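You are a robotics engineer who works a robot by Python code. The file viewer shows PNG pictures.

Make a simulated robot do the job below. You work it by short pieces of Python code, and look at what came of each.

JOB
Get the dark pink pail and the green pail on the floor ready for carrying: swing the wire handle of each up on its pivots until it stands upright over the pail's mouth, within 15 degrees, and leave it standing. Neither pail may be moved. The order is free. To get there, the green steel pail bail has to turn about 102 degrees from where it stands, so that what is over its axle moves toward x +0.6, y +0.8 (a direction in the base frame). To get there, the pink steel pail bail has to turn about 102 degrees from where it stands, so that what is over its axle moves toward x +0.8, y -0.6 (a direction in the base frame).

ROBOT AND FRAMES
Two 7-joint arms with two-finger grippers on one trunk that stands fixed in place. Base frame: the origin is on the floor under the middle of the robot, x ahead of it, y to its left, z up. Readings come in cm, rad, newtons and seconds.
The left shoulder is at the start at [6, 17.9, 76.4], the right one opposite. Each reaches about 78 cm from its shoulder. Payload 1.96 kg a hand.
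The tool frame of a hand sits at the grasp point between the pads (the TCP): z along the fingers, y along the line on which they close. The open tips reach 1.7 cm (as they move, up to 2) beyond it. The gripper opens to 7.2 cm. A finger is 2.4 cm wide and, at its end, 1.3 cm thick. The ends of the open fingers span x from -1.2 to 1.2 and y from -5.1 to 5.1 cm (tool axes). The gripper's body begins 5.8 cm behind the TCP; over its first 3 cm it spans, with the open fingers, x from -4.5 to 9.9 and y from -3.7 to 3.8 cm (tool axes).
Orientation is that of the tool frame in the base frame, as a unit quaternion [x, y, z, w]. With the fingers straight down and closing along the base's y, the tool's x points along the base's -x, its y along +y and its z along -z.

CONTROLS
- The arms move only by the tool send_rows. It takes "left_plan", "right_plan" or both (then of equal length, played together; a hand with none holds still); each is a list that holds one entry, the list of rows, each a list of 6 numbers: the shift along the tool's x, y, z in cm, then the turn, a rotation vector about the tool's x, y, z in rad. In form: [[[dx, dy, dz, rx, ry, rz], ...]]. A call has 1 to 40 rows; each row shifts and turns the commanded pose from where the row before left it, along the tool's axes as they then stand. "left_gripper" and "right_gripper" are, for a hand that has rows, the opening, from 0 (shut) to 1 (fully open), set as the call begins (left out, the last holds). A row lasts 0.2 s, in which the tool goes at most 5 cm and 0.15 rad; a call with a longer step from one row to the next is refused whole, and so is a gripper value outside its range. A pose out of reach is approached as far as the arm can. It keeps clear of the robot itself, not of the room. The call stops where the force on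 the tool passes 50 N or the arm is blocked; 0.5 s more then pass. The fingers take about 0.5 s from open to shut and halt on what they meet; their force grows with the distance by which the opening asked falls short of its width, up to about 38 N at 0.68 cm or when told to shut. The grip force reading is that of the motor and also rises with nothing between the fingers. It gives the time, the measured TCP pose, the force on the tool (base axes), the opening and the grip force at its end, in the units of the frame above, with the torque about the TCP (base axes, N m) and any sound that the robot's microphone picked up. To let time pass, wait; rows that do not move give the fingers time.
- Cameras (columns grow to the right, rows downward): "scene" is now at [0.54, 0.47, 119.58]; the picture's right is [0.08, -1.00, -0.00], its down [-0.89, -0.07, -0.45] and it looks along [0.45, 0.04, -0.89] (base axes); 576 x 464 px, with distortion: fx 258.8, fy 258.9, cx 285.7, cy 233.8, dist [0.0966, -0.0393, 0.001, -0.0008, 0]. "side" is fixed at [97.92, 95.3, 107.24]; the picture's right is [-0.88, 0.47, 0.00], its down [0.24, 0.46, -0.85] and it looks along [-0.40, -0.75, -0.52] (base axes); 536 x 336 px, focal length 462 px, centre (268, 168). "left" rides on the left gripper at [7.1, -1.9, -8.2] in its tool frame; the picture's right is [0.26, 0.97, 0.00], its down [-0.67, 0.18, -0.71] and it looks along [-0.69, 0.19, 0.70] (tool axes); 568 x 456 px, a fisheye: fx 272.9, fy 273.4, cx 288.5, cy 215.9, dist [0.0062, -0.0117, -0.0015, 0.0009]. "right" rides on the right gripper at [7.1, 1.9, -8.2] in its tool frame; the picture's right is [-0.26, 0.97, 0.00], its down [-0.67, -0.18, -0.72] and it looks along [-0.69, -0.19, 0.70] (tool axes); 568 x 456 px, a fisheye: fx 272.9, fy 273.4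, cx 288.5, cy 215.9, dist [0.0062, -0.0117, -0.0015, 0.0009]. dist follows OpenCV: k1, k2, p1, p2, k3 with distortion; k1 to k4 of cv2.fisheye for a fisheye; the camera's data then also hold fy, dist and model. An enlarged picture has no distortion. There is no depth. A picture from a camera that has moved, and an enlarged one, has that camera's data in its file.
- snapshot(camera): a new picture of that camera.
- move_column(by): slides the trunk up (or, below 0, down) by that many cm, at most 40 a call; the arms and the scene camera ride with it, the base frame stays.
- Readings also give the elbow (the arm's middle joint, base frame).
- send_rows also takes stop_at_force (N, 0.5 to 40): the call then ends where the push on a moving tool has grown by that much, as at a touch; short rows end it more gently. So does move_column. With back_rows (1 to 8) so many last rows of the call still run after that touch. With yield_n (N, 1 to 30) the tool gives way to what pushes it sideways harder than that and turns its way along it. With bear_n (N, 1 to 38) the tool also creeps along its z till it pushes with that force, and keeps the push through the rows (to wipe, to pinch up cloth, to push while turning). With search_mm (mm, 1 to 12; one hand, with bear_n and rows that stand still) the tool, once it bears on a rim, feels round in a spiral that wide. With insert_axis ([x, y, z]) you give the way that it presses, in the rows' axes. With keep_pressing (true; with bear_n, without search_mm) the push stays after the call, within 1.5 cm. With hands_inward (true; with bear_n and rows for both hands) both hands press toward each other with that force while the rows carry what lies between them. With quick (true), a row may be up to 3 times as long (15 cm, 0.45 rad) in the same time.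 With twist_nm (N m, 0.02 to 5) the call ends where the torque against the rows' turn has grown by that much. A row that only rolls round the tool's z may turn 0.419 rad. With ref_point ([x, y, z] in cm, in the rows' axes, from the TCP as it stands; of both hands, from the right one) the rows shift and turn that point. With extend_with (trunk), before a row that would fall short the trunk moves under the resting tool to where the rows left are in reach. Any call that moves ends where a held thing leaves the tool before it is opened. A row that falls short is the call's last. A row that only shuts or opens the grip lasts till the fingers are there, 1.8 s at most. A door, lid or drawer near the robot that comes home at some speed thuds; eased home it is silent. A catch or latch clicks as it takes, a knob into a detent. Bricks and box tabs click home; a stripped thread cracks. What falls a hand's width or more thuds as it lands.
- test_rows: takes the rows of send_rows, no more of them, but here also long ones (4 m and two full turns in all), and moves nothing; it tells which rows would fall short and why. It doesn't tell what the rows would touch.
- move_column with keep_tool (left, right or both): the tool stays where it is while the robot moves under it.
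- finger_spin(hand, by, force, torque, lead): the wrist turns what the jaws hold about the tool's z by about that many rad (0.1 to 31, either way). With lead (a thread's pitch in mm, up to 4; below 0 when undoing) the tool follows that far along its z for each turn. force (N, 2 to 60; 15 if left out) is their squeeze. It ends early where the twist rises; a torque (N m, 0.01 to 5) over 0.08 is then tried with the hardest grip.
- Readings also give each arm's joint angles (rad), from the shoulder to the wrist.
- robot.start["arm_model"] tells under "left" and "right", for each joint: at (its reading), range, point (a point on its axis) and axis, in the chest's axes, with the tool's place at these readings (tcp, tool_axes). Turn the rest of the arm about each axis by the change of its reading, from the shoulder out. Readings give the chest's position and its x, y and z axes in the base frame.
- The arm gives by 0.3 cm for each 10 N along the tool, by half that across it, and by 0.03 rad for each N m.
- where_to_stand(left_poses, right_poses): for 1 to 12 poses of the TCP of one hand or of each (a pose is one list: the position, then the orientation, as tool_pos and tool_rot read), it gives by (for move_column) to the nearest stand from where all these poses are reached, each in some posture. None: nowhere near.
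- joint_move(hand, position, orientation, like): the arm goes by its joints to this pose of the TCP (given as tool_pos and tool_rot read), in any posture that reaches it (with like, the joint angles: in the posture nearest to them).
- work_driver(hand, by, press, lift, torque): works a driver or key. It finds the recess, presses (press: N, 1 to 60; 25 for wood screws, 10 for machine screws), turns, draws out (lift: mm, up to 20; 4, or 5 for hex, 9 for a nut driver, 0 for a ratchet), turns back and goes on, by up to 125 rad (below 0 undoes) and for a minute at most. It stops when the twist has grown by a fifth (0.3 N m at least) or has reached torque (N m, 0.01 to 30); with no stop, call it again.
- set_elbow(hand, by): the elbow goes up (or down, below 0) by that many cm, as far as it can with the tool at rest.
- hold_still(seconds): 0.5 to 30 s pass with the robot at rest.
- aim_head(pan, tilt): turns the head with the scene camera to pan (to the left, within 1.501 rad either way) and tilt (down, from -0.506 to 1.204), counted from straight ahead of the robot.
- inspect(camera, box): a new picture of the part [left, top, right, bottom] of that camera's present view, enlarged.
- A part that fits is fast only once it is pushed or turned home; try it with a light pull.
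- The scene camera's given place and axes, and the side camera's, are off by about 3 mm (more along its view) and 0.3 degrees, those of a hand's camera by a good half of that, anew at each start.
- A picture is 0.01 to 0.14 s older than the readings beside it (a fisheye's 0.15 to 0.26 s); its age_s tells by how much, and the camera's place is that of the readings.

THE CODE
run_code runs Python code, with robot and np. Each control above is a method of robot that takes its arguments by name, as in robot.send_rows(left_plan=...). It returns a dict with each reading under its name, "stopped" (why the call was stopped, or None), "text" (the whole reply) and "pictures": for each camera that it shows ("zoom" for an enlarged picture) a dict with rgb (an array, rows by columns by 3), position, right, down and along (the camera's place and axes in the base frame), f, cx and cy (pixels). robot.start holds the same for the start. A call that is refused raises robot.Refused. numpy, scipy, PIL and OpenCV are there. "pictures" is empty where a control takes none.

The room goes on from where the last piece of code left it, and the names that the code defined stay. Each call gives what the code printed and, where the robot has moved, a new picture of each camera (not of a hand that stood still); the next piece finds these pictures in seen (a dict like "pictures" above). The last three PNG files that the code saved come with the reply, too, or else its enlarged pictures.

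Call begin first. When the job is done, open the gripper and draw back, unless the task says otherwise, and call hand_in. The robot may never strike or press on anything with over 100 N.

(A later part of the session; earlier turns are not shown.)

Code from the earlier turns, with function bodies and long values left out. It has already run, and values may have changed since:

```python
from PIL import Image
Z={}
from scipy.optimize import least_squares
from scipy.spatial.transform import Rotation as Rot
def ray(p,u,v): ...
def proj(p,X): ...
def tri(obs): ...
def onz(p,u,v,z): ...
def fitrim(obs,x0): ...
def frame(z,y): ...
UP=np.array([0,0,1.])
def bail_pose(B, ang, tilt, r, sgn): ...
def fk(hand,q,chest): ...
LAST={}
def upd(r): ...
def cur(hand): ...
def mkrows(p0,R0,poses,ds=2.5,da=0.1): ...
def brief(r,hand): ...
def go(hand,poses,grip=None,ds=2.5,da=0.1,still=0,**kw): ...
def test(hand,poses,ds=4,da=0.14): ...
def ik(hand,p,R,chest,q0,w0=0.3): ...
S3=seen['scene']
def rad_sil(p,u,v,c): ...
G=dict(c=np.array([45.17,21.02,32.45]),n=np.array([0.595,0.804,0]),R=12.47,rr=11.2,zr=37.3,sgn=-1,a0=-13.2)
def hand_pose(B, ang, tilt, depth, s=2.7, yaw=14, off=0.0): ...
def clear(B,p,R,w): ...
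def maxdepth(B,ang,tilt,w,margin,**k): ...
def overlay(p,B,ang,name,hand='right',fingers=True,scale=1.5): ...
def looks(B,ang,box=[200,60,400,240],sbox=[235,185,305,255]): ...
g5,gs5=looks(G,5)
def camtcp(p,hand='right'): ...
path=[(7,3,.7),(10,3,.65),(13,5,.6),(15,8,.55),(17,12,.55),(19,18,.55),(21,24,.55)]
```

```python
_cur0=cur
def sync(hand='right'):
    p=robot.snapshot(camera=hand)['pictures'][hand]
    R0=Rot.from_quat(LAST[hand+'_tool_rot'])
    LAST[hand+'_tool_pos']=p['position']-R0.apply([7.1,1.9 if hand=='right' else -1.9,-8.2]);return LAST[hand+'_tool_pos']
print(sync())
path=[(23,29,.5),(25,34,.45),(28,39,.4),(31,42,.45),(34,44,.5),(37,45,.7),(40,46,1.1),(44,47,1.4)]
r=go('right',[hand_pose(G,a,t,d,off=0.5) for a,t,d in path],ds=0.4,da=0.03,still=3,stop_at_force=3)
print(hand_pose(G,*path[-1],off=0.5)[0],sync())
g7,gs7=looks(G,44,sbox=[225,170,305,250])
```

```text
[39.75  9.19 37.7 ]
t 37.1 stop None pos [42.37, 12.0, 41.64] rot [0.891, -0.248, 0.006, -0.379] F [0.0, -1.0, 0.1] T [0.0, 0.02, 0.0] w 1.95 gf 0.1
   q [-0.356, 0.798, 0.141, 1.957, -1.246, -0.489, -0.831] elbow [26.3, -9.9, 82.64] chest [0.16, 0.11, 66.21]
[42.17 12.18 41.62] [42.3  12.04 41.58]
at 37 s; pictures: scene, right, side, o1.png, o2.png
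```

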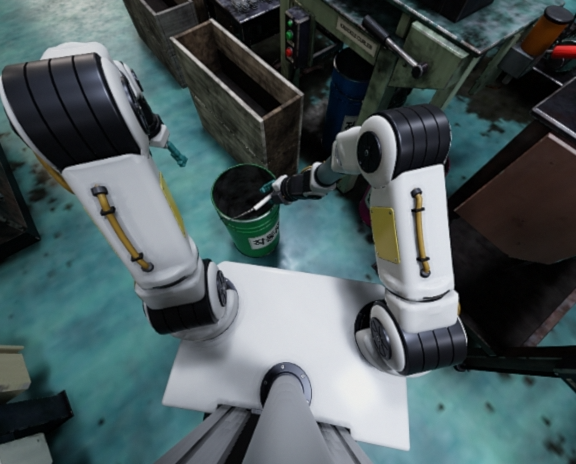

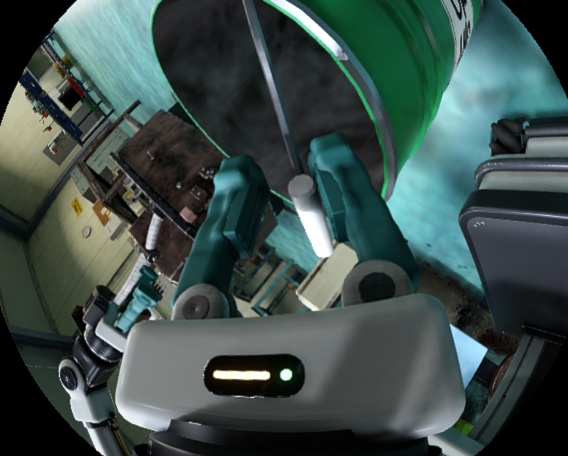

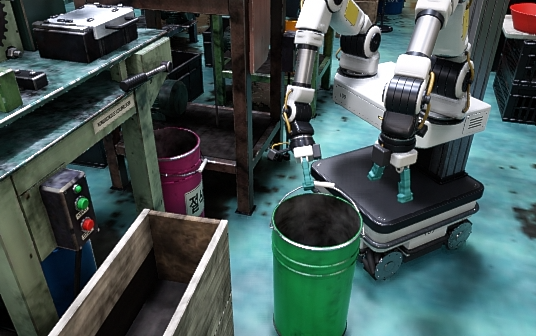

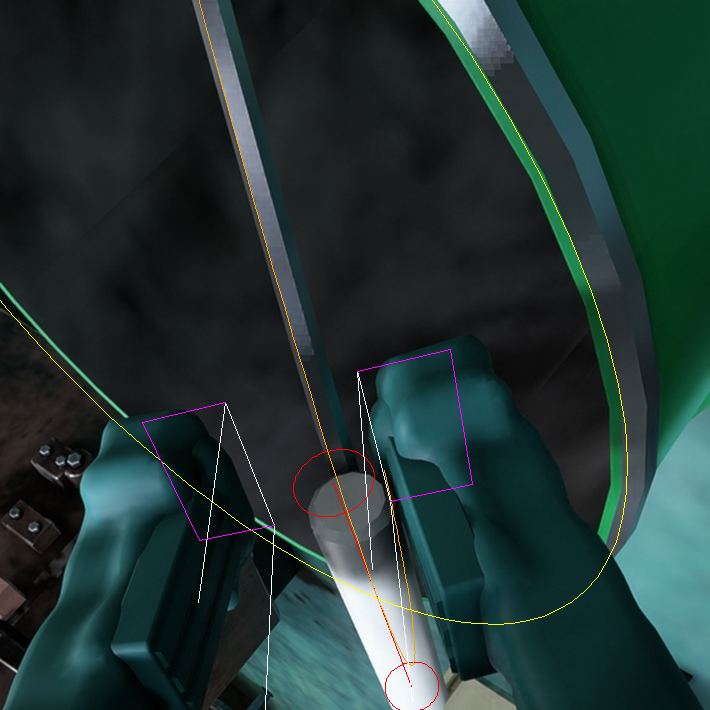

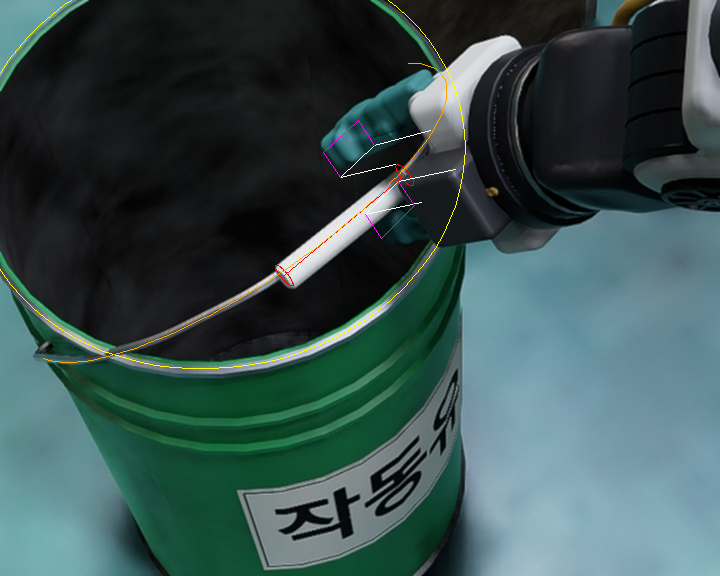

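```python
G['R']=12.5
path=[(a,47+(a-44)*(68-47)/46,1.5) for a in np.linspace(46,90,16)]
ps=[hand_pose(G,a,t,d,off=0.55) for a,t,d in path]
test('right',ps)
r=go('right',ps,ds=0.8,da=0.05,still=3,stop_at_force=4)
print(ps[-1][0],sync())
g8,gs8=looks(G,90,box=[130,0,400,260],sbox=[205,150,300,240])
b=robot.inspect(camera='side',box=[255,150,385,260])['pictures']['zoom'];overlay(b,G,90,'o3.png')
```

```text
16 every row is in reach
t 42.0 stop None pos [47.76, 19.8, 45.43] rot [0.933, -0.281, -0.054, -0.217] F [-0.7, -0.9, -0.3] T [0.02, -0.03, 0.01] w 1.95 gf 0.0
   q [-0.801, 0.967, -0.284, 1.297, -2.264, -0.775, 0.646] elbow [23.53, -1.44, 78.98] chest [0.16, 0.14, 66.21]
[47.63 19.61 45.46] [47.57 19.8  45.31]
at 42 s; pictures: scene, right, side, o1.png, o2.png, o3.png
```

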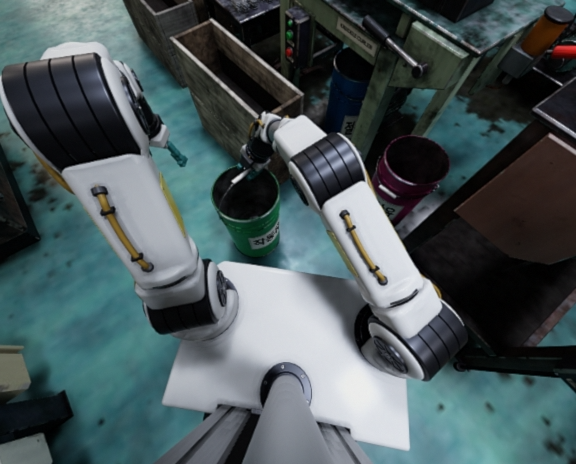

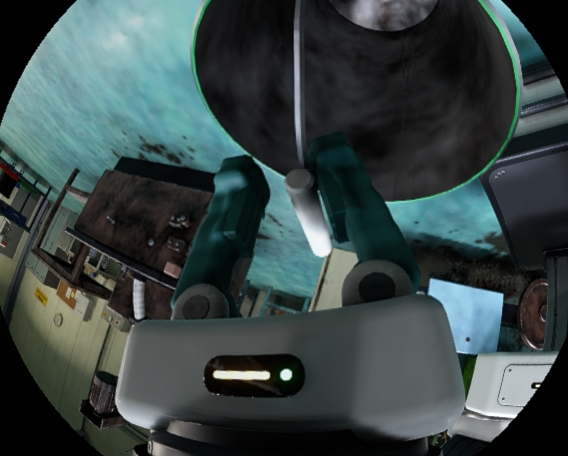

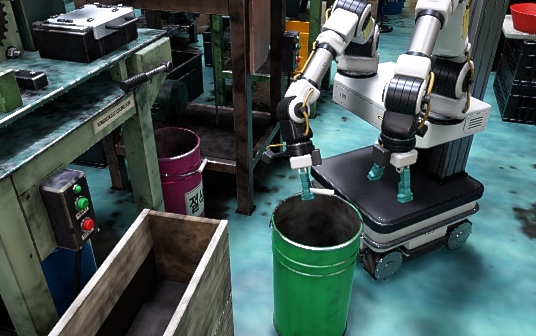

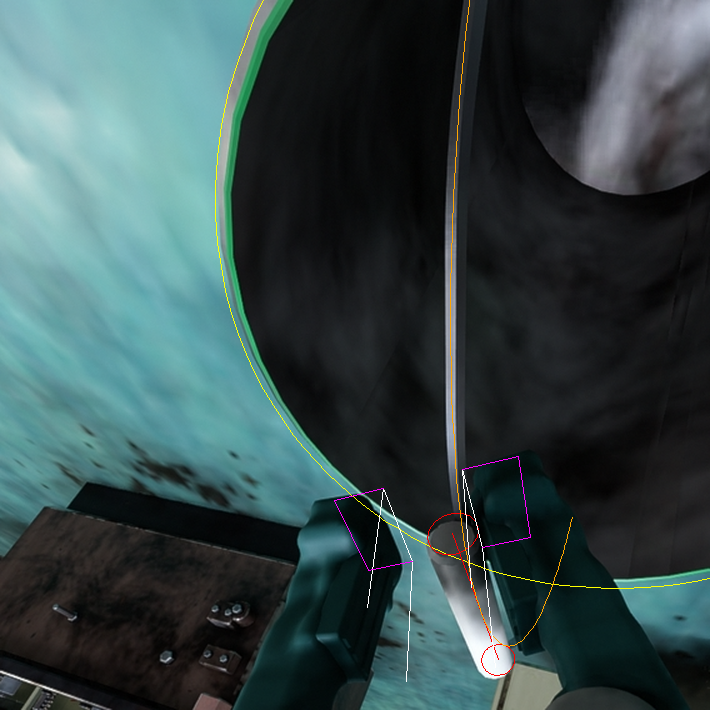

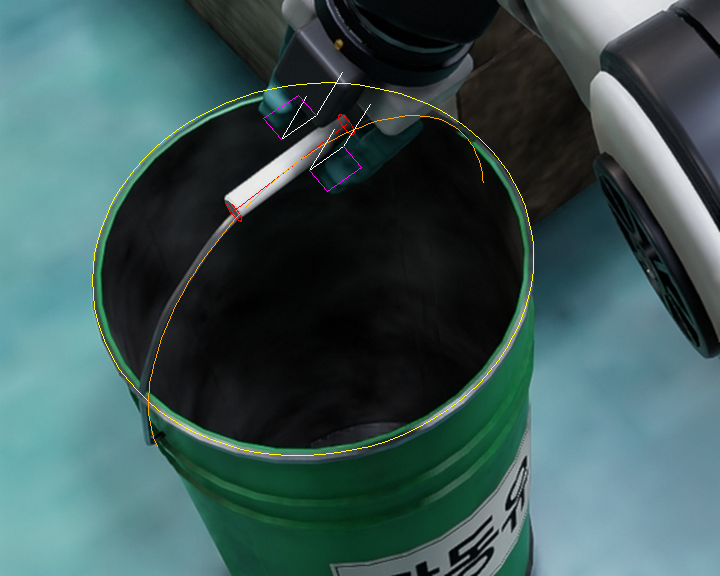

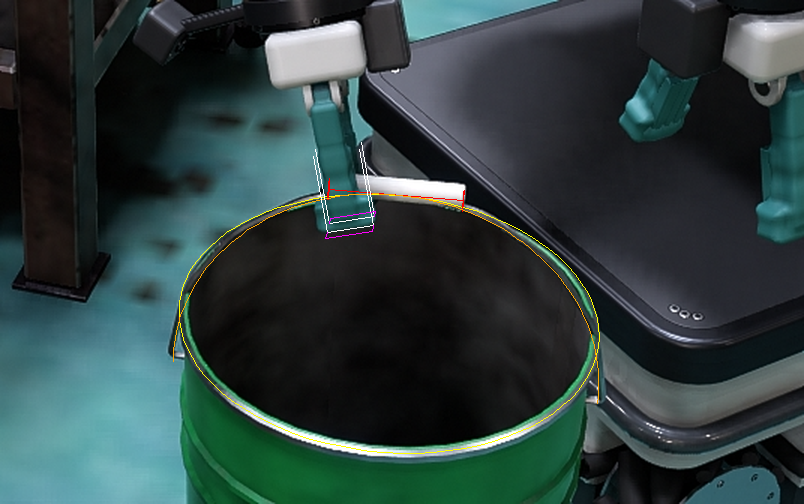

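```python
r=go('right',[],grip=0.6,still=4)
p,R_=cur('right')
r=go('right',[(p+R_.apply([0,0,-4]),R_),(p+R_.apply([0,0,-7])+[0,-2,2],R_)],ds=1,still=3)
sync()
g9,gs9=looks(G,90,box=[130,0,400,260],sbox=[205,150,300,240])
```

```text
t 43.5 stop None pos [47.78, 19.78, 45.42] rot [0.933, -0.281, -0.054, -0.217] F [0.0, 0.4, 0.0] T [-0.01, 0.0, 0.03] w 4.36 gf 0.0
   q [-0.801, 0.967, -0.286, 1.295, -2.264, -0.778, 0.648] elbow [23.65, -1.52, 78.69] chest [0.16, 0.14, 66.21]
t 46.1 stop None pos [47.6, 14.41, 53.85] rot [0.933, -0.281, -0.054, -0.217] F [0.5, 0.2, 0.8] T [0.01, 0.02, -0.01] w 4.36 gf 0.0
   q [-0.791, 0.705, -0.367, 1.477, -2.323, -0.897, 0.623] elbow [20.91, -4.35, 84.92] chest [0.16, 0.13, 66.21]
at 46 s; pictures: scene, right, side, o1.png, o2.png
```

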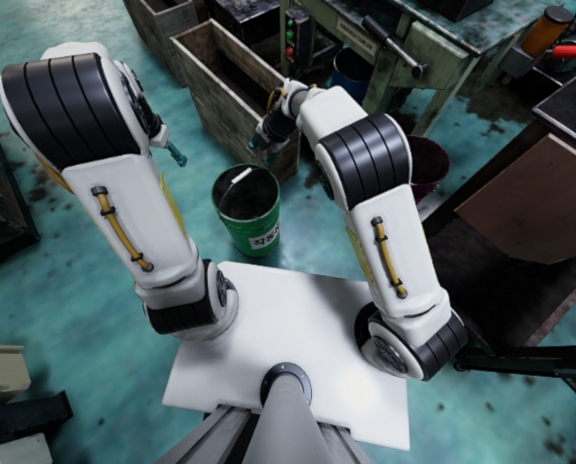

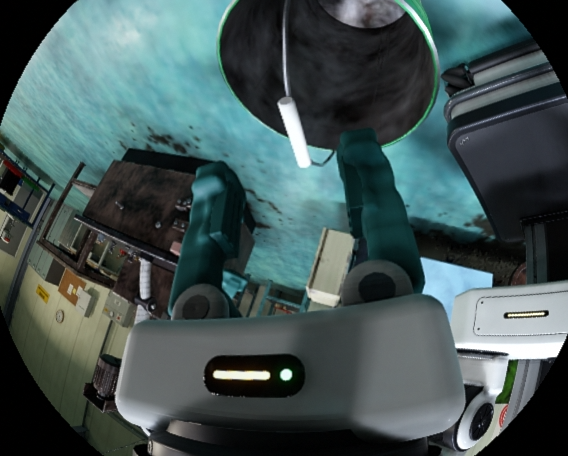

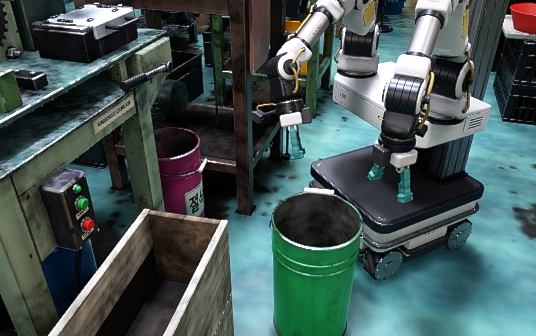

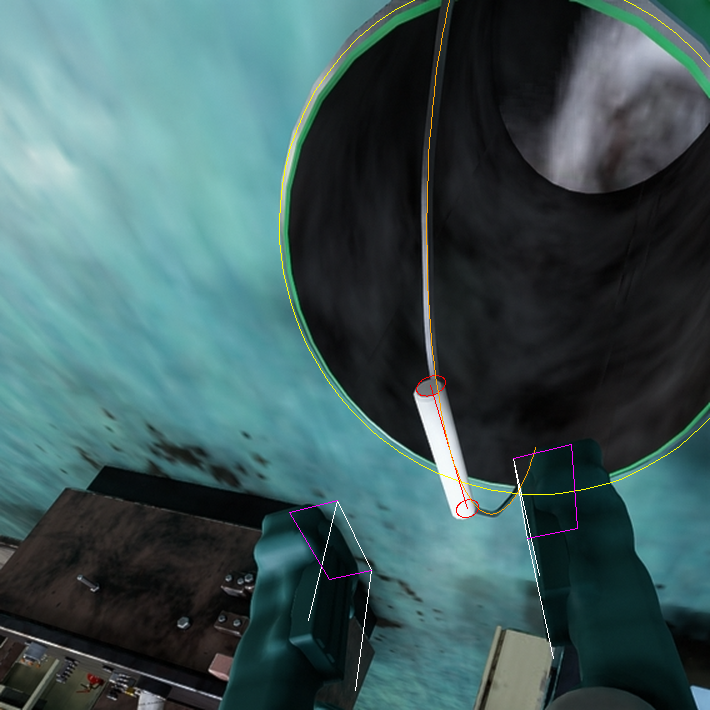

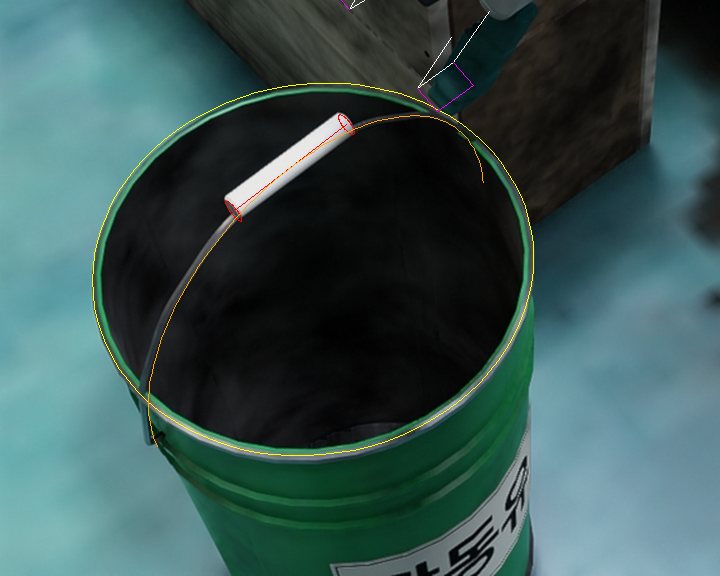

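```python
P=dict(c=np.array([66.0,-34.0,32.9]),n=np.array([0.79,-0.613,0]),R=11.9,rr=10.75,zr=37.1,sgn=1,A=11.2,hl=3.4)
def aim(az,tilt,roll):
    # roll: -90 camera on the right, 0 camera below, +90 camera on the left
    a,t=np.radians(az),np.radians(tilt);n=np.array([np.cos(a),np.sin(a),0]);z=n*np.cos(t)-UP*np.sin(t);u=n*np.sin(t)+UP*np.cos(t)
    return frame(z,np.cross(z,-u))*Rot.from_rotvec([0,0,np.radians(roll)])
print(aim(-50,0,90).as_matrix(),aim(50,0,-90).as_matrix())
def sim(hand,poses,chest=None):
    q=np.array(LAST[hand+'_joint angles']);ch=np.array(LAST['chest position']) if chest is None else chest
    p,R=cur(hand)
    for p1,R1 in poses:
        rows=mkrows(p,R,[(p1,R1)],4,0.2)
        for rw in rows:
            p=p+R.apply(rw[:3]);R=R*Rot.from_rotvec(rw[3:]);q,e=ik(hand,p,R,ch,q)
        pts=fk(hand,q,ch)[2];print(np.round(p,1),q,round(e,2),'el',pts[3].round(),pts[4].round(),'wr',pts[5].round())
ps=[([46,6,53],aim(50,45,-90)),([48,0,50],aim(20,35,-70))]
sim('right',ps+[([48,-4,48],aim(0,35,0)),([50,-8,44],aim(-25,35,70)),hand_pose(P,20,35,-12)]);test('right',ps)
r=go('right',ps,ds=2,da=0.08,grip=2.0/7.2)
```

```text
[[ 0.77  0.    0.64]
 [ 0.64  0.   -0.77]
 [-0.    1.   -0.  ]] [[ 0.77 -0.    0.64]
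 [-0.64  0.    0.77]
 [-0.   -1.   -0.  ]]
[46.  6. 53.] [-0.72  0.41 -0.34  2.14 -1.25 -0.45 -0.6 ] 0.02 el [ 17. -10.  90.] [25. -7. 84.] wr [37. -4. 66.]
[48. -0. 50.] [-0.96  0.56 -0.55  2.29 -0.11 -0.59 -0.83] 0.0 el [17. -5. 88.] [24. -4. 80.] wr [34. -5. 61.]
[48. -4. 48.] [-0.77  0.57 -0.3   2.28  0.56 -0.61 -0.03] 0.0 el [19. -6. 87.] [25. -4. 79.] wr [33. -4. 59.]
[50. -8. 44.] [-0.56  0.76 -0.07  2.07  1.17 -0.76  0.89] 0.0 el [24. -7. 83.] [30. -4. 75.] wr [36. -1. 55.]
[ 52.1 -15.5  44.8] [-0.42  0.85 -0.04  1.82  1.7  -0.92  0.82] 0.0 el [27. -9. 81.] [34. -6. 74.] wr [43. -3. 55.]
10 every row is in reach
t 50.1 stop None pos [48.02, 0.11, 49.98] rot [0.628, -0.627, 0.194, -0.418] F [0.7, -0.9, -0.5] T [-0.01, 0.0, 0.0] w 1.96 gf 0.1
   q [-0.735, 0.503, -0.314, 2.286, 0.0, -0.579, -1.038] elbow [18.54, -8.19, 88.54] chest [0.08, 0.12, 66.33]
at 50 s; pictures: scene, right, side
```

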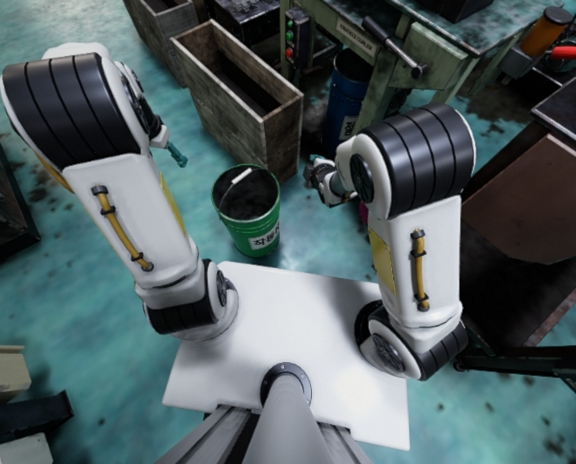

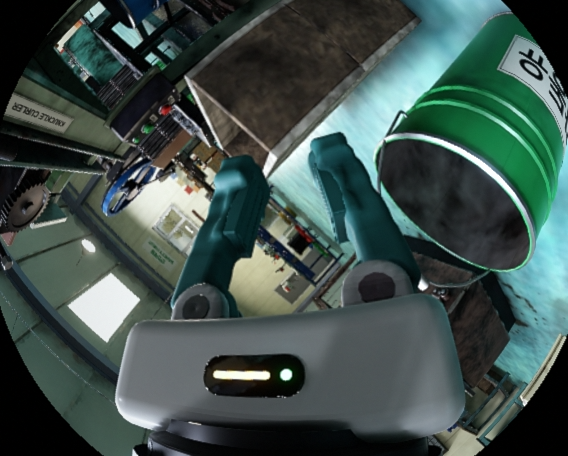

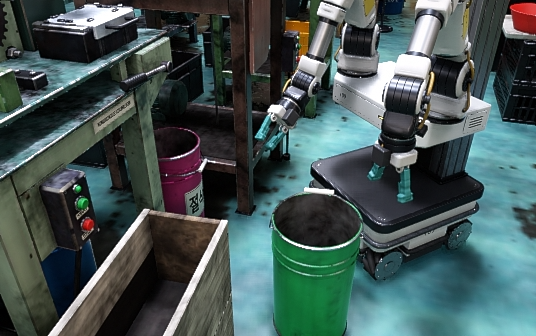

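```python
ps=[([48,-4,48],aim(0,35,0)),([50,-8,45],aim(-25,35,70)),hand_pose(P,20,35,-12)]
test('right',ps)
r=go('right',ps,ds=2,da=0.09,still=2)
sync()
Z['p1']=robot.inspect(camera='right',box=[150,0,450,220])['pictures']['zoom']
overlay(Z['p1'],P,-15,'o1.png',scale=1.5,fingers=False)
```

```text
27 every row is in reach
Traceback (most recent call last):
  File "code24", line 3, in <module>
    r=go('right',ps,ds=2,da=0.09,still=2)
  File "code9", line 23, in go
    assert len(rows)<=40,len(rows)
           ^^^^^^^^^^^^^
AssertionError: 44
at 50 s; pictures: scene, side
```

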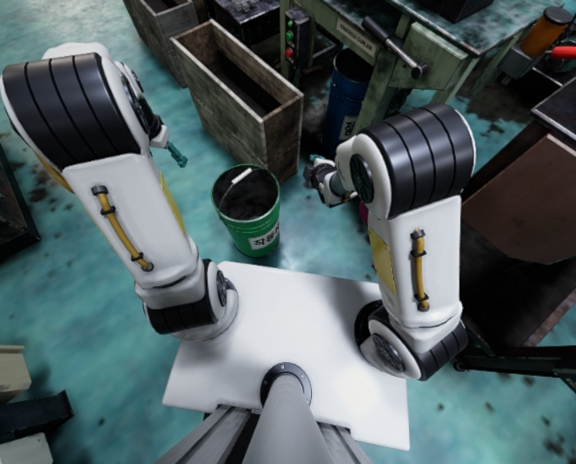

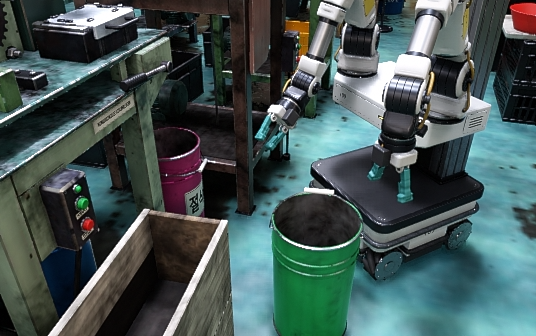

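```python
r=go('right',ps,ds=2,da=0.115,still=2)
sync()
Z['p1']=robot.inspect(camera='right',box=[110,0,400,220])['pictures']['zoom']
overlay(Z['p1'],P,-15,'o1.png',scale=1.5,fingers=False)
```

```text
t 57.4 stop None pos [52.0, -15.64, 44.82] rot [0.815, 0.336, 0.104, 0.46] F [-0.3, 0.8, 0.6] T [0.01, -0.03, 0.0] w 1.96 gf 0.1
   q [-0.251, 0.857, 0.154, 1.819, 1.592, -1.04, 0.831] elbow [27.86, -11.89, 81.55] chest [0.11, 0.11, 66.33]
at 57 s; pictures: scene, right, side, o1.png
```

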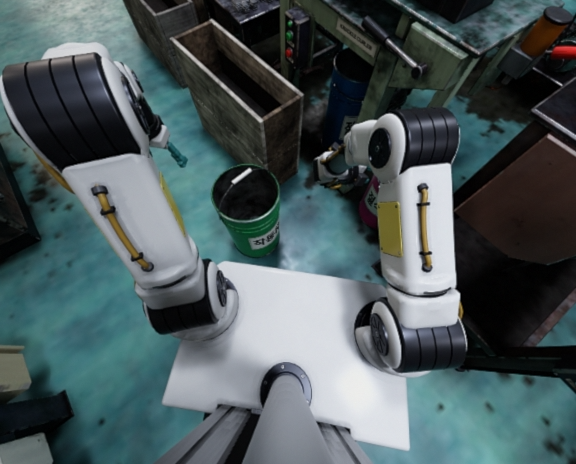

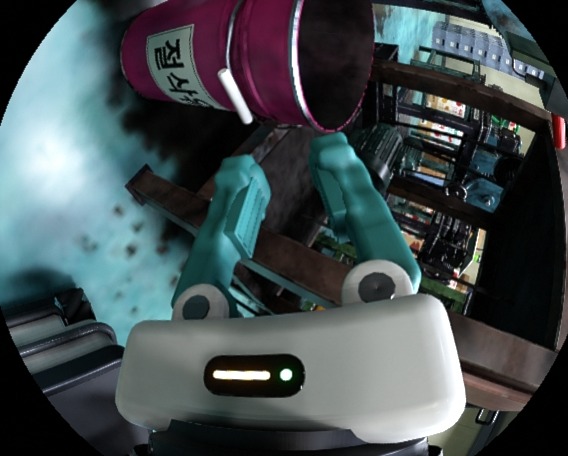

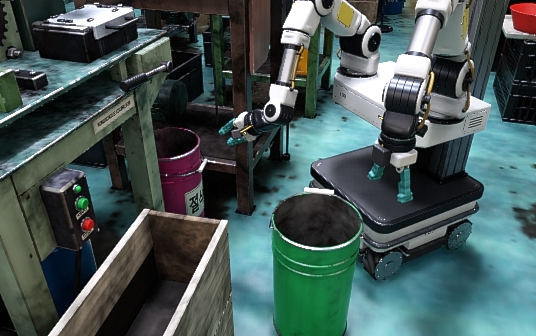

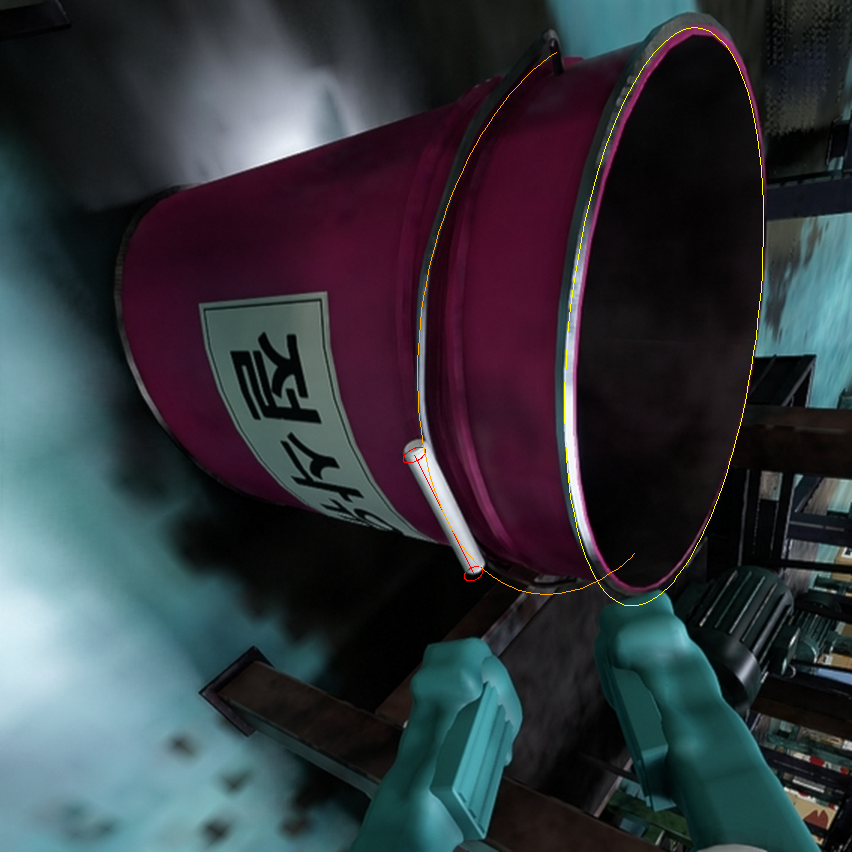

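```python
ps=[hand_pose(P,0,18,-9),hand_pose(P,-15,3,-5)]
sim('right',ps+[hand_pose(P,-15,3,.7),hand_pose(P,21,24,.5),hand_pose(P,30,40,.5),hand_pose(P,60,40,1.5),hand_pose(P,90,35,1.5),hand_pose(P,90,35,-6)])
r=go('right',ps,ds=1.5,da=0.06,still=2,stop_at_force=8)
sync()
Z['p2']=robot.inspect(camera='right',box=[170,0,450,240])['pictures']['zoom']
overlay(Z['p2'],P,-15,'o1.png',scale=1.5,fingers=False)
Z['ps2']=robot.inspect(camera='side',box=[140,115,260,215])['pictures']['zoom']
overlay(Z['ps2'],P,-15,'o2.png',scale=1.5)
```

```text
[ 51.9 -16.2  36.2] [-0.39  1.27  0.03  1.61  1.4  -1.24  1.21] 0.0 el [31. -7. 71.] [36. -5. 62.] wr [41. -2. 42.]
[ 54.3 -19.3  30.2] [-0.4   1.68 -0.07  1.16  1.36 -1.38  1.29] 0.0 el [30. -8. 60.] [36. -6. 51.] wr [43. -5. 31.]
[ 57.8 -23.8  29.9] [-0.31  1.75 -0.14  1.01  1.32 -1.28  1.23] 0.0 el [ 31. -10.  58.] [38. -9. 50.] wr [46. -9. 31.]
[ 58.1 -24.   37.8] [-0.22  1.22 -0.05  1.5   1.35 -0.98  1.03] 0.0 el [ 32. -12.  72.] [ 39. -11.  65.] wr [ 48. -10.  45.]
[ 58.9 -24.6  39.8] [-0.07  1.08  0.06  1.51  1.56 -0.81  0.63] 0.0 el [ 31. -16.  76.] [ 39. -15.  70.] wr [ 51. -12.  52.]
[ 62.7 -27.9  43.5] [ 0.02  1.07  0.09  1.36  1.65 -0.78  0.39] 0.0 el [ 31. -18.  76.] [ 40. -17.  71.] wr [ 54. -16.  55.]
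[ 67.4 -31.5  45.1] [ 0.06  1.19  0.08  1.08  1.66 -0.78  0.28] 0.0 el [ 32. -19.  73.] [ 42. -19.  69.] wr [ 58. -19.  56.]
[ 63.8 -26.4  49.3] [-0.02  0.97  0.09  1.38  1.65 -0.85  0.38] 0.0 el [ 30. -17.  79.] [ 40. -16.  74.] wr [ 55. -14.  60.]
t 64.2 stop None pos [54.35, -19.24, 30.32] rot [0.685, 0.239, 0.221, 0.651] F [-0.5, 0.4, -0.2] T [0.02, 0.0, 0.01] w 1.96 gf 0.0
   q [-0.401, 1.674, -0.068, 1.169, 1.36, -1.386, 1.288] elbow [30.58, -7.88, 60.4] chest [0.11, 0.11, 66.33]
at 64 s; pictures: scene, right, side, o1.png, o2.png
```

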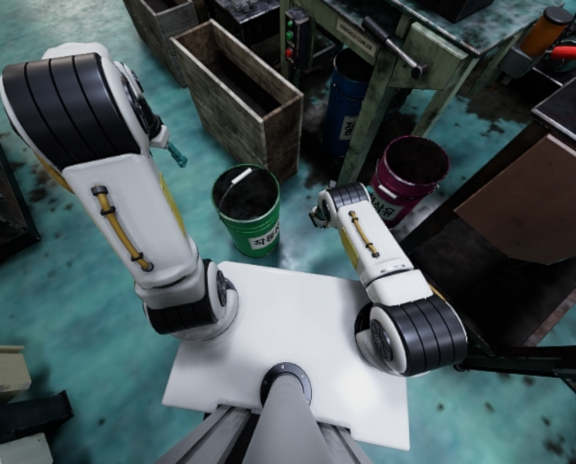

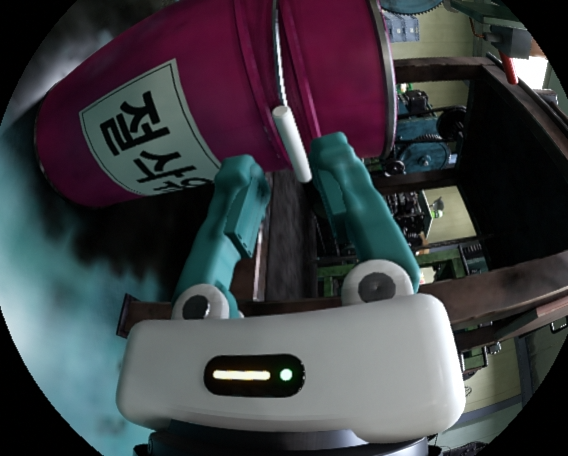

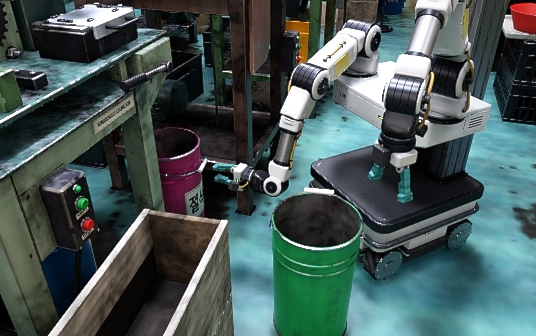

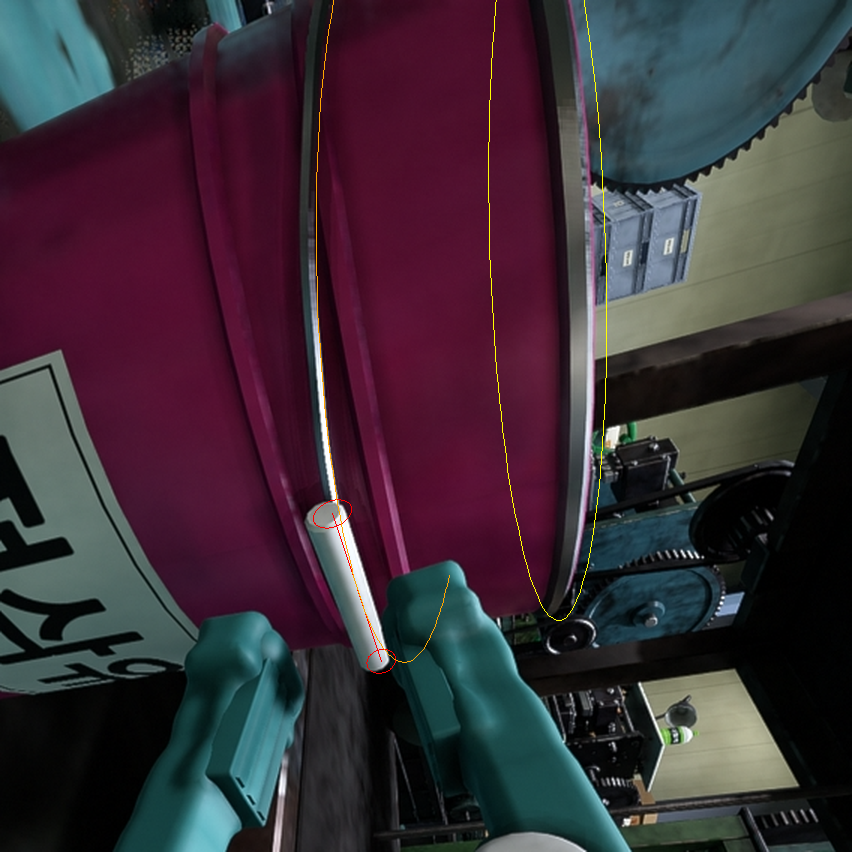

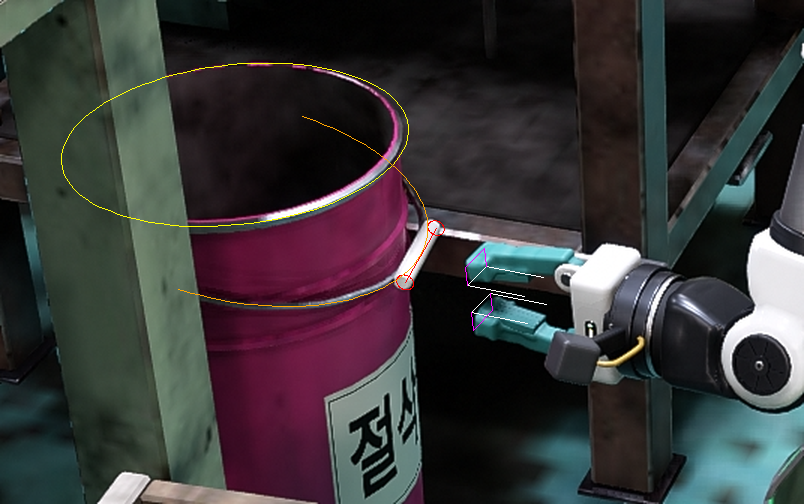

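```python
print('A',tri([(Z['p1'],417/1.5,449/1.5),(Z['p2'],326/1.5,518/1.5),(Z['rp'],406,238)]))
print('B',tri([(Z['p1'],477/1.5,565/1.5),(Z['p2'],374/1.5,663/1.5),(Z['rp'],300,197)]))
print('corner L',tri([(Z['p1'],551/1.5,36/1.5),(Z['rp'],455,390)]))
rimP=fitrim([(Z['p1'],[(u/1.5,v/1.5) for u,v in [(690,30),(760,170),(742,410),(650,586),(585,520),(579,350),(610,160),(640,85)]]),
 (Z['rp'],[(270,288),(449,420),(300,530),(160,320),(390,326),(410,498),(220,516)])],[66,-34,37,10.4]);print(rimP)
Z['b1']=robot.inspect(camera='scene',box=[320,0,576,210])['pictures']['zoom']
Z['b2']=robot.inspect(camera='side',box=[95,20,275,220])['pictures']['zoom']
for k in ['b1','b2']: Image.fromarray(Z[k]['rgb']).resize((Z[k]['rgb'].shape[1]*3//2,Z[k]['rgb'].shape[0]*3//2),Image.LANCZOS).save(k+'.png')
```

```text
A (array([ 59.06, -24.38,  29.63]), array([0.27, 0.09, 0.19]))
B (array([ 54.98, -29.89,  29.53]), array([0.38, 0.17, 0.22]))
corner L (array([ 69.92, -23.02,  33.82]), array([1.4, 1.4]))
(array([ 66.15, -33.95,  37.13,  10.29]), array([ 0.28,  0.14,  0.09, -0.39, -0.09, -0.29,  0.05,  0.15,  0.23, -0.06, -0.3 ,  0.36,  0.02, -0.09, -0.07]))
at 64 s; pictures: b1.png, b2.png
```

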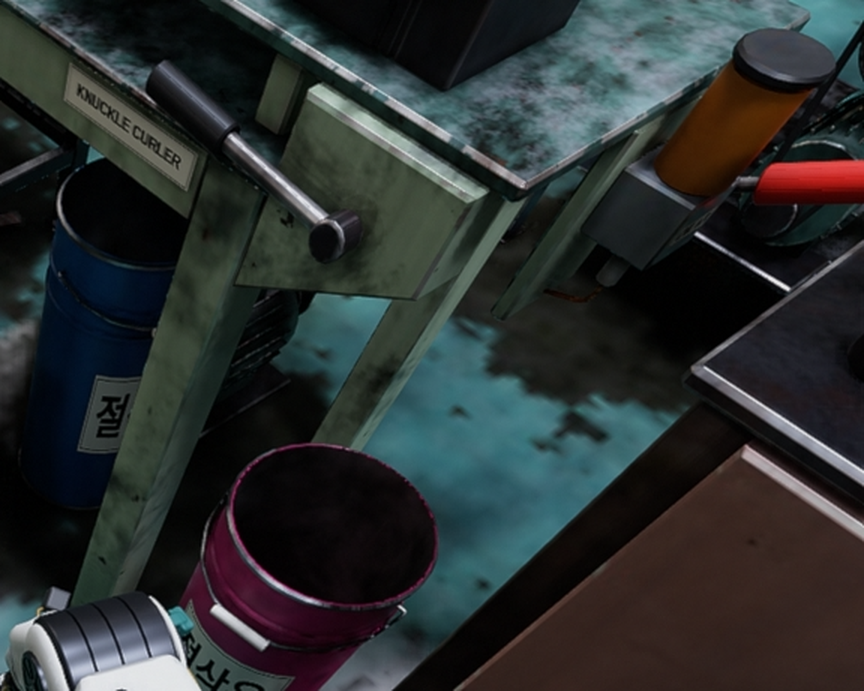

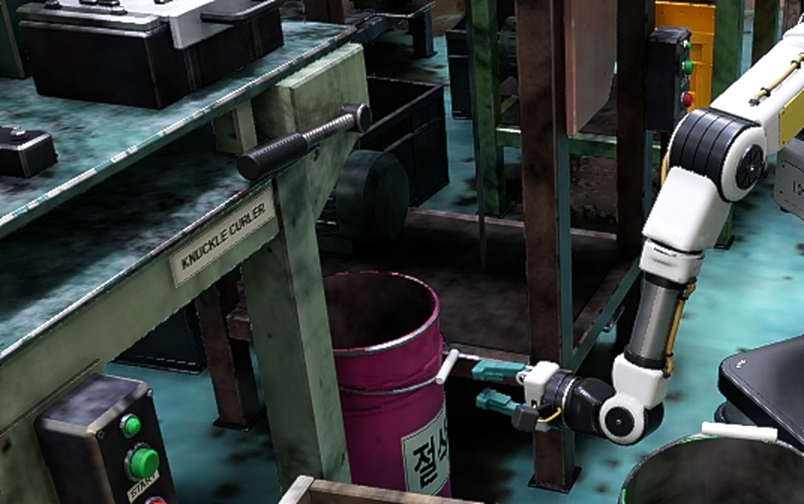

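```python
def onplane(p,u,v,P0,N):
    o,d=ray(p,u,v);return o+d*((P0-o)@N)/(d@N)
Nb=np.array([-0.7,0.714,0]);P0=np.array([63.24,-27.9,71.4])
for uv in ((466,203),(415,298),(236,284),(307,95)):print('plate',onplane(Z['b1'],uv[0]/1.5,uv[1]/1.5,P0,Nb))
print('plate/leg low',tri([(Z['b1'],236/1.5,284/1.5),(Z['b2'],314/1.5,226/1.5)]))
print('table corner',tri([(Z['b1'],692/1.5,366/1.5),(S3,263,173)]))
print('table edge',[onz(Z['b1'],u/1.5,v/1.5,z) for z in (78,80) for u,v in((692,366),(864,478))])
print('guard top',onplane(Z['b1'],746/1.5,447/1.5,np.array([37.5,-30.5,0]),np.array([-.71,.7,0])))
print('leg edge',[ (lambda o,d:(o+d*(-17-o[1])/d[1]))(*ray(Z['b2'],u/1.5,v/1.5)) for u,v in ((314,226),(335,380),(348,485))])
e1=np.array([0.714,0.7,0]);e2=np.array([0.7,-0.714,0])
def boxd(X,o,lo,hi):
    L=np.stack([(X-o)@e1,(X-o)@e2,X[:,2]],1);d=np.maximum(np.maximum(np.array(lo)-L,L-np.array(hi)),0);return np.linalg.norm(d,axis=1)
OB={'benchleg':(np.array([72.6,-16.8,0]),(0,0,0),(6.5,6.5,72)),
    'plate':(np.array([63.24,-27.9,0]),(0,0,55),(15,4,72)),
    'benchtop':(np.array([61.4,-29.7,0]),(0,0,71),(80,50,75)),
    'hub':(np.array([66.15,-21.3,0]),(-2,-1,64),(20,4,69)),
    'tableleg':(np.array([39,-31,0]),(-6,0,0),(0,6,80)),
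    'tabletop':(np.array([39,-29.5,0]),(-60,0,55),(0,50,81))}
def body(hand,q,ch):
    t,Rm,pts=fk(hand,q,ch);S_=[]
    for a,b,rad,nm in ((pts[1],pts[3],6.5,'upper'),(pts[3],pts[4],6,'elb'),(pts[4],pts[5],4.5,'fore'),(pts[5],pts[6],5,'wrist')):
        for f in np.linspace(0,1,6):S_.append((a+(b-a)*f,rad,nm))
    for l,rad,nm in (([0,0,-8],5,'palm'),([8,1.9,-9],2.7,'cam'),([-4.5,0,-7.5],3,'box'),([0,0,0],2.5,'fing')):S_.append((t+Rm@np.array(l),rad,nm))
    return S_
def clr(poses,hand='right',ch=None):
    q=np.array(LAST[hand+'_joint angles']);ch=np.array(LAST['chest position']) if ch is None else ch;p,R=cur(hand)
    for p1,R1 in poses:
        for rw in mkrows(p,R,[(p1,R1)],4,0.2):
            p=p+R.apply(rw[:3]);R=R*Rot.from_rotvec(rw[3:]);q,e=ik(hand,p,R,ch,q)
        S_=body(hand,q,ch);X=np.array([s[0] for s in S_]);rad=np.array([s[1] for s in S_]);out=[]
        for k,b in OB.items():
            d=boxd(X,*b)-rad;i=d.argmin();out.append(f'{k}:{d[i]:.1f}({S_[i][2]})')
        print(p.round(1),round(e,2),' '.join(out))
for yw,s,t in ((14,2.7,35),(8,1,35),(8,1,28),(0,0,30)):
    print(yw,s,t)
    clr([hand_pose(P,-15,3,.7),hand_pose(P,30,40,.5),hand_pose(P,45,42,1.4),hand_pose(P,70,t,1.5,s=s,yaw=yw),hand_pose(P,90,t,1.5,s=s,yaw=yw),hand_pose(P,90,t,-4,s=s,yaw=yw)])
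```

```text
plate [ 63.4  -27.74  71.08]
plate [ 63.15 -27.98  64.23]
plate [ 73.61 -17.73  56.38]
plate [ 73.71 -17.64  71.23]
plate/leg low (array([ 73.37, -17.69,  56.61]), array([0.05, 0.05]))
table corner (array([ 38.96, -30.6 ,  79.47]), array([0.12, 0.12]))
table edge [array([ 41.02, -32.13,  78.  ]), array([ 34.85, -38.39,  78.  ]), array([ 38.4 , -30.01,  80.  ]), array([ 32.62, -35.88,  80.  ])]
guard top [ 35.24 -32.79  78.65]
leg edge [array([ 73.55, -17.  ,  56.97]), array([ 73.71, -17.  ,  38.19]), array([ 74.  , -17.  ,  23.59])]
14 2.7 35
[ 57.8 -23.8  29.9] 0.0 benchleg:12.2(cam) plate:23.5(fing) benchtop:31.4(elb) hub:26.2(elb) tableleg:11.8(box) tabletop:14.3(upper)
[ 58.9 -24.6  39.8] 0.0 benchleg:8.4(cam) plate:10.5(palm) benchtop:20.6(elb) hub:15.2(wrist) tableleg:10.1(elb) tabletop:8.6(elb)
[ 60.8 -26.3  41.7] 0.0 benchleg:6.1(cam) plate:7.0(palm) benchtop:17.9(fore) hub:11.6(wrist) tableleg:8.3(elb) tabletop:6.8(elb)
[ 64.2 -29.   44.4] 0.0 benchleg:3.4(cam) plate:3.0(palm) benchtop:15.7(fore) hub:8.6(wrist) tableleg:7.6(elb) tabletop:6.1(elb)
[ 67.4 -31.5  45.1] 0.0 benchleg:2.1(cam) plate:0.4(wrist) benchtop:12.9(fore) hub:5.7(wrist) tableleg:5.7(elb) tabletop:4.2(elb)
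[ 64.8 -27.8  48.1] 0.0 benchleg:2.6(cam) plate:1.1(palm) benchtop:13.4(wrist) hub:5.7(wrist) tableleg:8.0(elb) tabletop:6.5(elb)
8 1 35
[ 57.8 -23.8  29.9] 0.0 benchleg:12.2(cam) plate:23.5(fing) benchtop:31.4(elb) hub:26.2(elb) tableleg:11.8(box) tabletop:14.3(upper)
[ 58.9 -24.6  39.8] 0.0 benchleg:8.4(cam) plate:10.5(palm) benchtop:20.6(elb) hub:15.2(wrist) tableleg:10.1(elb) tabletop:8.6(elb)
[ 60.8 -26.3  41.7] 0.0 benchleg:6.1(cam) plate:7.0(palm) benchtop:17.9(fore) hub:11.6(wrist) tableleg:8.3(elb) tabletop:6.8(elb)
[ 63.1 -30.4  44.4] 0.0 benchleg:5.9(cam) plate:3.0(palm) benchtop:15.4(fore) hub:9.5(wrist) tableleg:6.1(elb) tabletop:4.6(elb)
[ 66.3 -32.9  45.1] 0.0 benchleg:4.7(cam) plate:0.2(wrist) benchtop:12.5(fore) hub:6.6(wrist) tableleg:4.3(elb) tabletop:2.8(elb)
[ 63.3 -29.6  48.2] 0.0 benchleg:5.5(cam) plate:0.9(palm) benchtop:13.1(wrist) hub:6.6(wrist) tableleg:6.4(elb) tabletop:4.9(elb)
8 1 28
[ 57.8 -23.8  29.9] 0.0 benchleg:12.2(cam) plate:23.5(fing) benchtop:31.4(elb) hub:26.2(elb) tableleg:11.8(box) tabletop:14.3(upper)
[ 58.9 -24.6  39.8] 0.0 benchleg:8.4(cam) plate:10.5(palm) benchtop:20.6(elb) hub:15.2(wrist) tableleg:10.1(elb) tabletop:8.6(elb)
[ 60.8 -26.3  41.7] 0.0 benchleg:6.1(cam) plate:7.0(palm) benchtop:17.9(fore) hub:11.6(wrist) tableleg:8.3(elb) tabletop:6.8(elb)
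[ 63.1 -30.4  44.3] 0.0 benchleg:6.3(cam) plate:4.0(palm) benchtop:17.1(fore) hub:11.2(wrist) tableleg:7.1(elb) tabletop:5.6(elb)
[ 66.3 -32.9  45. ] 0.0 benchleg:4.8(cam) plate:1.5(palm) benchtop:14.2(fore) hub:8.7(wrist) tableleg:5.4(elb) tabletop:3.9(elb)
[ 63.  -29.3  47.6] 0.0 benchleg:6.2(cam) plate:2.3(palm) benchtop:15.3(wrist) hub:8.7(wrist) tableleg:7.6(elb) tabletop:6.1(elb)
0 0 30
[ 57.8 -23.8  29.9] 0.0 benchleg:12.2(cam) plate:23.5(fing) benchtop:31.4(elb) hub:26.2(elb) tableleg:11.8(box) tabletop:14.3(upper)
[ 58.9 -24.6  39.8] 0.0 benchleg:8.4(cam) plate:10.5(palm) benchtop:20.6(elb) hub:15.2(wrist) tableleg:10.1(elb) tabletop:8.6(elb)
[ 60.8 -26.3  41.7] 0.0 benchleg:6.1(cam) plate:7.0(palm) benchtop:17.9(fore) hub:11.6(wrist) tableleg:8.3(elb) tabletop:6.8(elb)
[ 62.4 -31.2  44.3] 0.01 benchleg:8.7(cam) plate:4.2(palm) benchtop:16.4(fore) hub:11.0(cam) tableleg:3.8(elb) tabletop:2.3(elb)
[ 65.7 -33.7  45. ] 0.0 benchleg:7.1(cam) plate:1.6(cam) benchtop:13.7(fore) hub:9.7(wrist) tableleg:2.4(elb) tabletop:0.9(elb)
[ 61.9 -30.8  47.8] 0.0 benchleg:9.0(cam) plate:2.6(palm) benchtop:14.6(wrist) hub:7.8(cam) tableleg:4.4(elb) tabletop:2.9(elb)
at 64 s; pictures: none, as the robot has not moved
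```

```python
obs={'A':[(Z['p1'],417/1.5,449/1.5),(Z['p2'],326/1.5,518/1.5),(Z['rp'],406,238),(Z['sp'],202,246),(Z['b1'],215/1.5,610/1.5),(Z['ps2'],404/1.5,284/1.5)],
 'B':[(Z['p1'],477/1.5,565/1.5),(Z['p2'],374/1.5,663/1.5),(Z['rp'],300,197),(Z['sp'],263,287),(Z['b1'],266/1.5,647/1.5),(Z['ps2'],433/1.5,229/1.5)],
 'L':[(Z['p1'],551/1.5,36/1.5),(Z['lp'],361,527)],
 'R':[(Z['sp'],419,237),(Z['rp'],127,335),(Z['b1'],404/1.5,612/1.5)]}
def mdl(x):
    c=x[:3];n=np.array([np.cos(x[3]),np.sin(x[3]),0]);l=np.cross(UP,n);g=c+x[4]*(-n*np.cos(x[5])+UP*np.sin(x[5]))
    return {'A':g+x[7]*l,'B':g-x[7]*l,'L':c+x[6]*l,'R':c-x[6]*l}
def res(x):
    M=mdl(x);r=[]
    for k,o_ in obs.items():
        for p,u,v in o_:
            o,d=ray(p,u,v);e=M[k]-o;r+=list((e-d*(e@d))/(0.17+0.004*np.linalg.norm(e)))
    return r+list((x[:2]-rimP[0][:2])/0.15)
s=least_squares(res,[66.1,-34,32.6,-0.64,11.9,-0.24,11.1,3.4]);x=s.x
print(x,np.degrees(x[[3,5]]),np.abs(s.fun).max())
P.update(c=x[:3].copy(),n=np.array([np.cos(x[3]),np.sin(x[3]),0]),R=x[4],A=x[6],hl=x[7],zr=37.0,rr=10.7);a0=np.degrees(x[5])
for i in range(5):OB[f'pl{i}']=(np.array([63.24,-27.9,0]),(3*i,0,64.2-0.535*3*(i+1)),(3*i+3,4,72))
OB.pop('plate',None)
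clr([hand_pose(P,45,42,1.4),hand_pose(P,70,38,2,s=1.8,yaw=12),hand_pose(P,90,34,2.6,s=1.3,yaw=11),hand_pose(P,90,34,-4,s=1.3,yaw=11)])
for ang in (-14,-8,0,5,10,13,16,19,22,25,28,31,34,37,40):
    print(ang,[(t,float(maxdepth(P,ang,t,2.1,0.0,off=0.5))) for t in (0,3,8,15,22,30,38,45)])
overlay(Z['p2'],P,a0,'o1.png',scale=1.25,fingers=False);overlay(Z['p1'],P,a0,'o2.png',scale=1.25,fingers=False)
```

```text
[ 66.11 -34.    32.77  -0.65  11.82  -0.27  11.35   3.39] [-37.08 -15.66] 1.1568836982436854
[ 60.8 -26.4  41.5] 0.01 benchleg:6.1(cam) benchtop:17.9(fore) hub:11.7(wrist) tableleg:8.1(elb) tabletop:6.6(elb) pl0:12.7(wrist) pl1:11.7(wrist) pl2:11.3(wrist) pl3:10.3(cam) pl4:9.6(cam)
[ 64.  -30.1  43.9] 0.0 benchleg:4.3(cam) benchtop:14.6(fore) hub:8.2(wrist) tableleg:6.0(elb) tabletop:4.5(elb) pl0:8.6(wrist) pl1:7.7(wrist) pl2:7.6(wrist) pl3:6.2(cam) pl4:5.8(cam)
[ 67.2 -33.3  44.3] 0.0 benchleg:4.0(cam) benchtop:12.7(fore) hub:6.7(wrist) tableleg:4.5(elb) tabletop:3.0(elb) pl0:6.6(wrist) pl1:5.7(wrist) pl2:5.8(wrist) pl3:5.3(cam) pl4:4.9(cam)
[ 63.7 -29.1  47.9] 0.0 benchleg:4.6(cam) benchtop:13.7(wrist) hub:6.6(wrist) tableleg:7.2(elb) tabletop:5.7(elb) pl0:6.7(palm) pl1:5.7(palm) pl2:5.1(cam) pl3:4.0(cam) pl4:4.2(cam)
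Traceback (most recent call last):
  File "code29", line 21, in <module>
    print(ang,[(t,float(maxdepth(P,ang,t,2.1,0.0,off=0.5))) for t in (0,3,8,15,22,30,38,45)])
                  ~~~~~^^^^^^^^^^^^^^^^^^^^^^^^^^^^^^^^^^^
TypeError: float() argument must be a string or a real number, not 'NoneType'
at 64 s; pictures: none, as the robot has not moved
```

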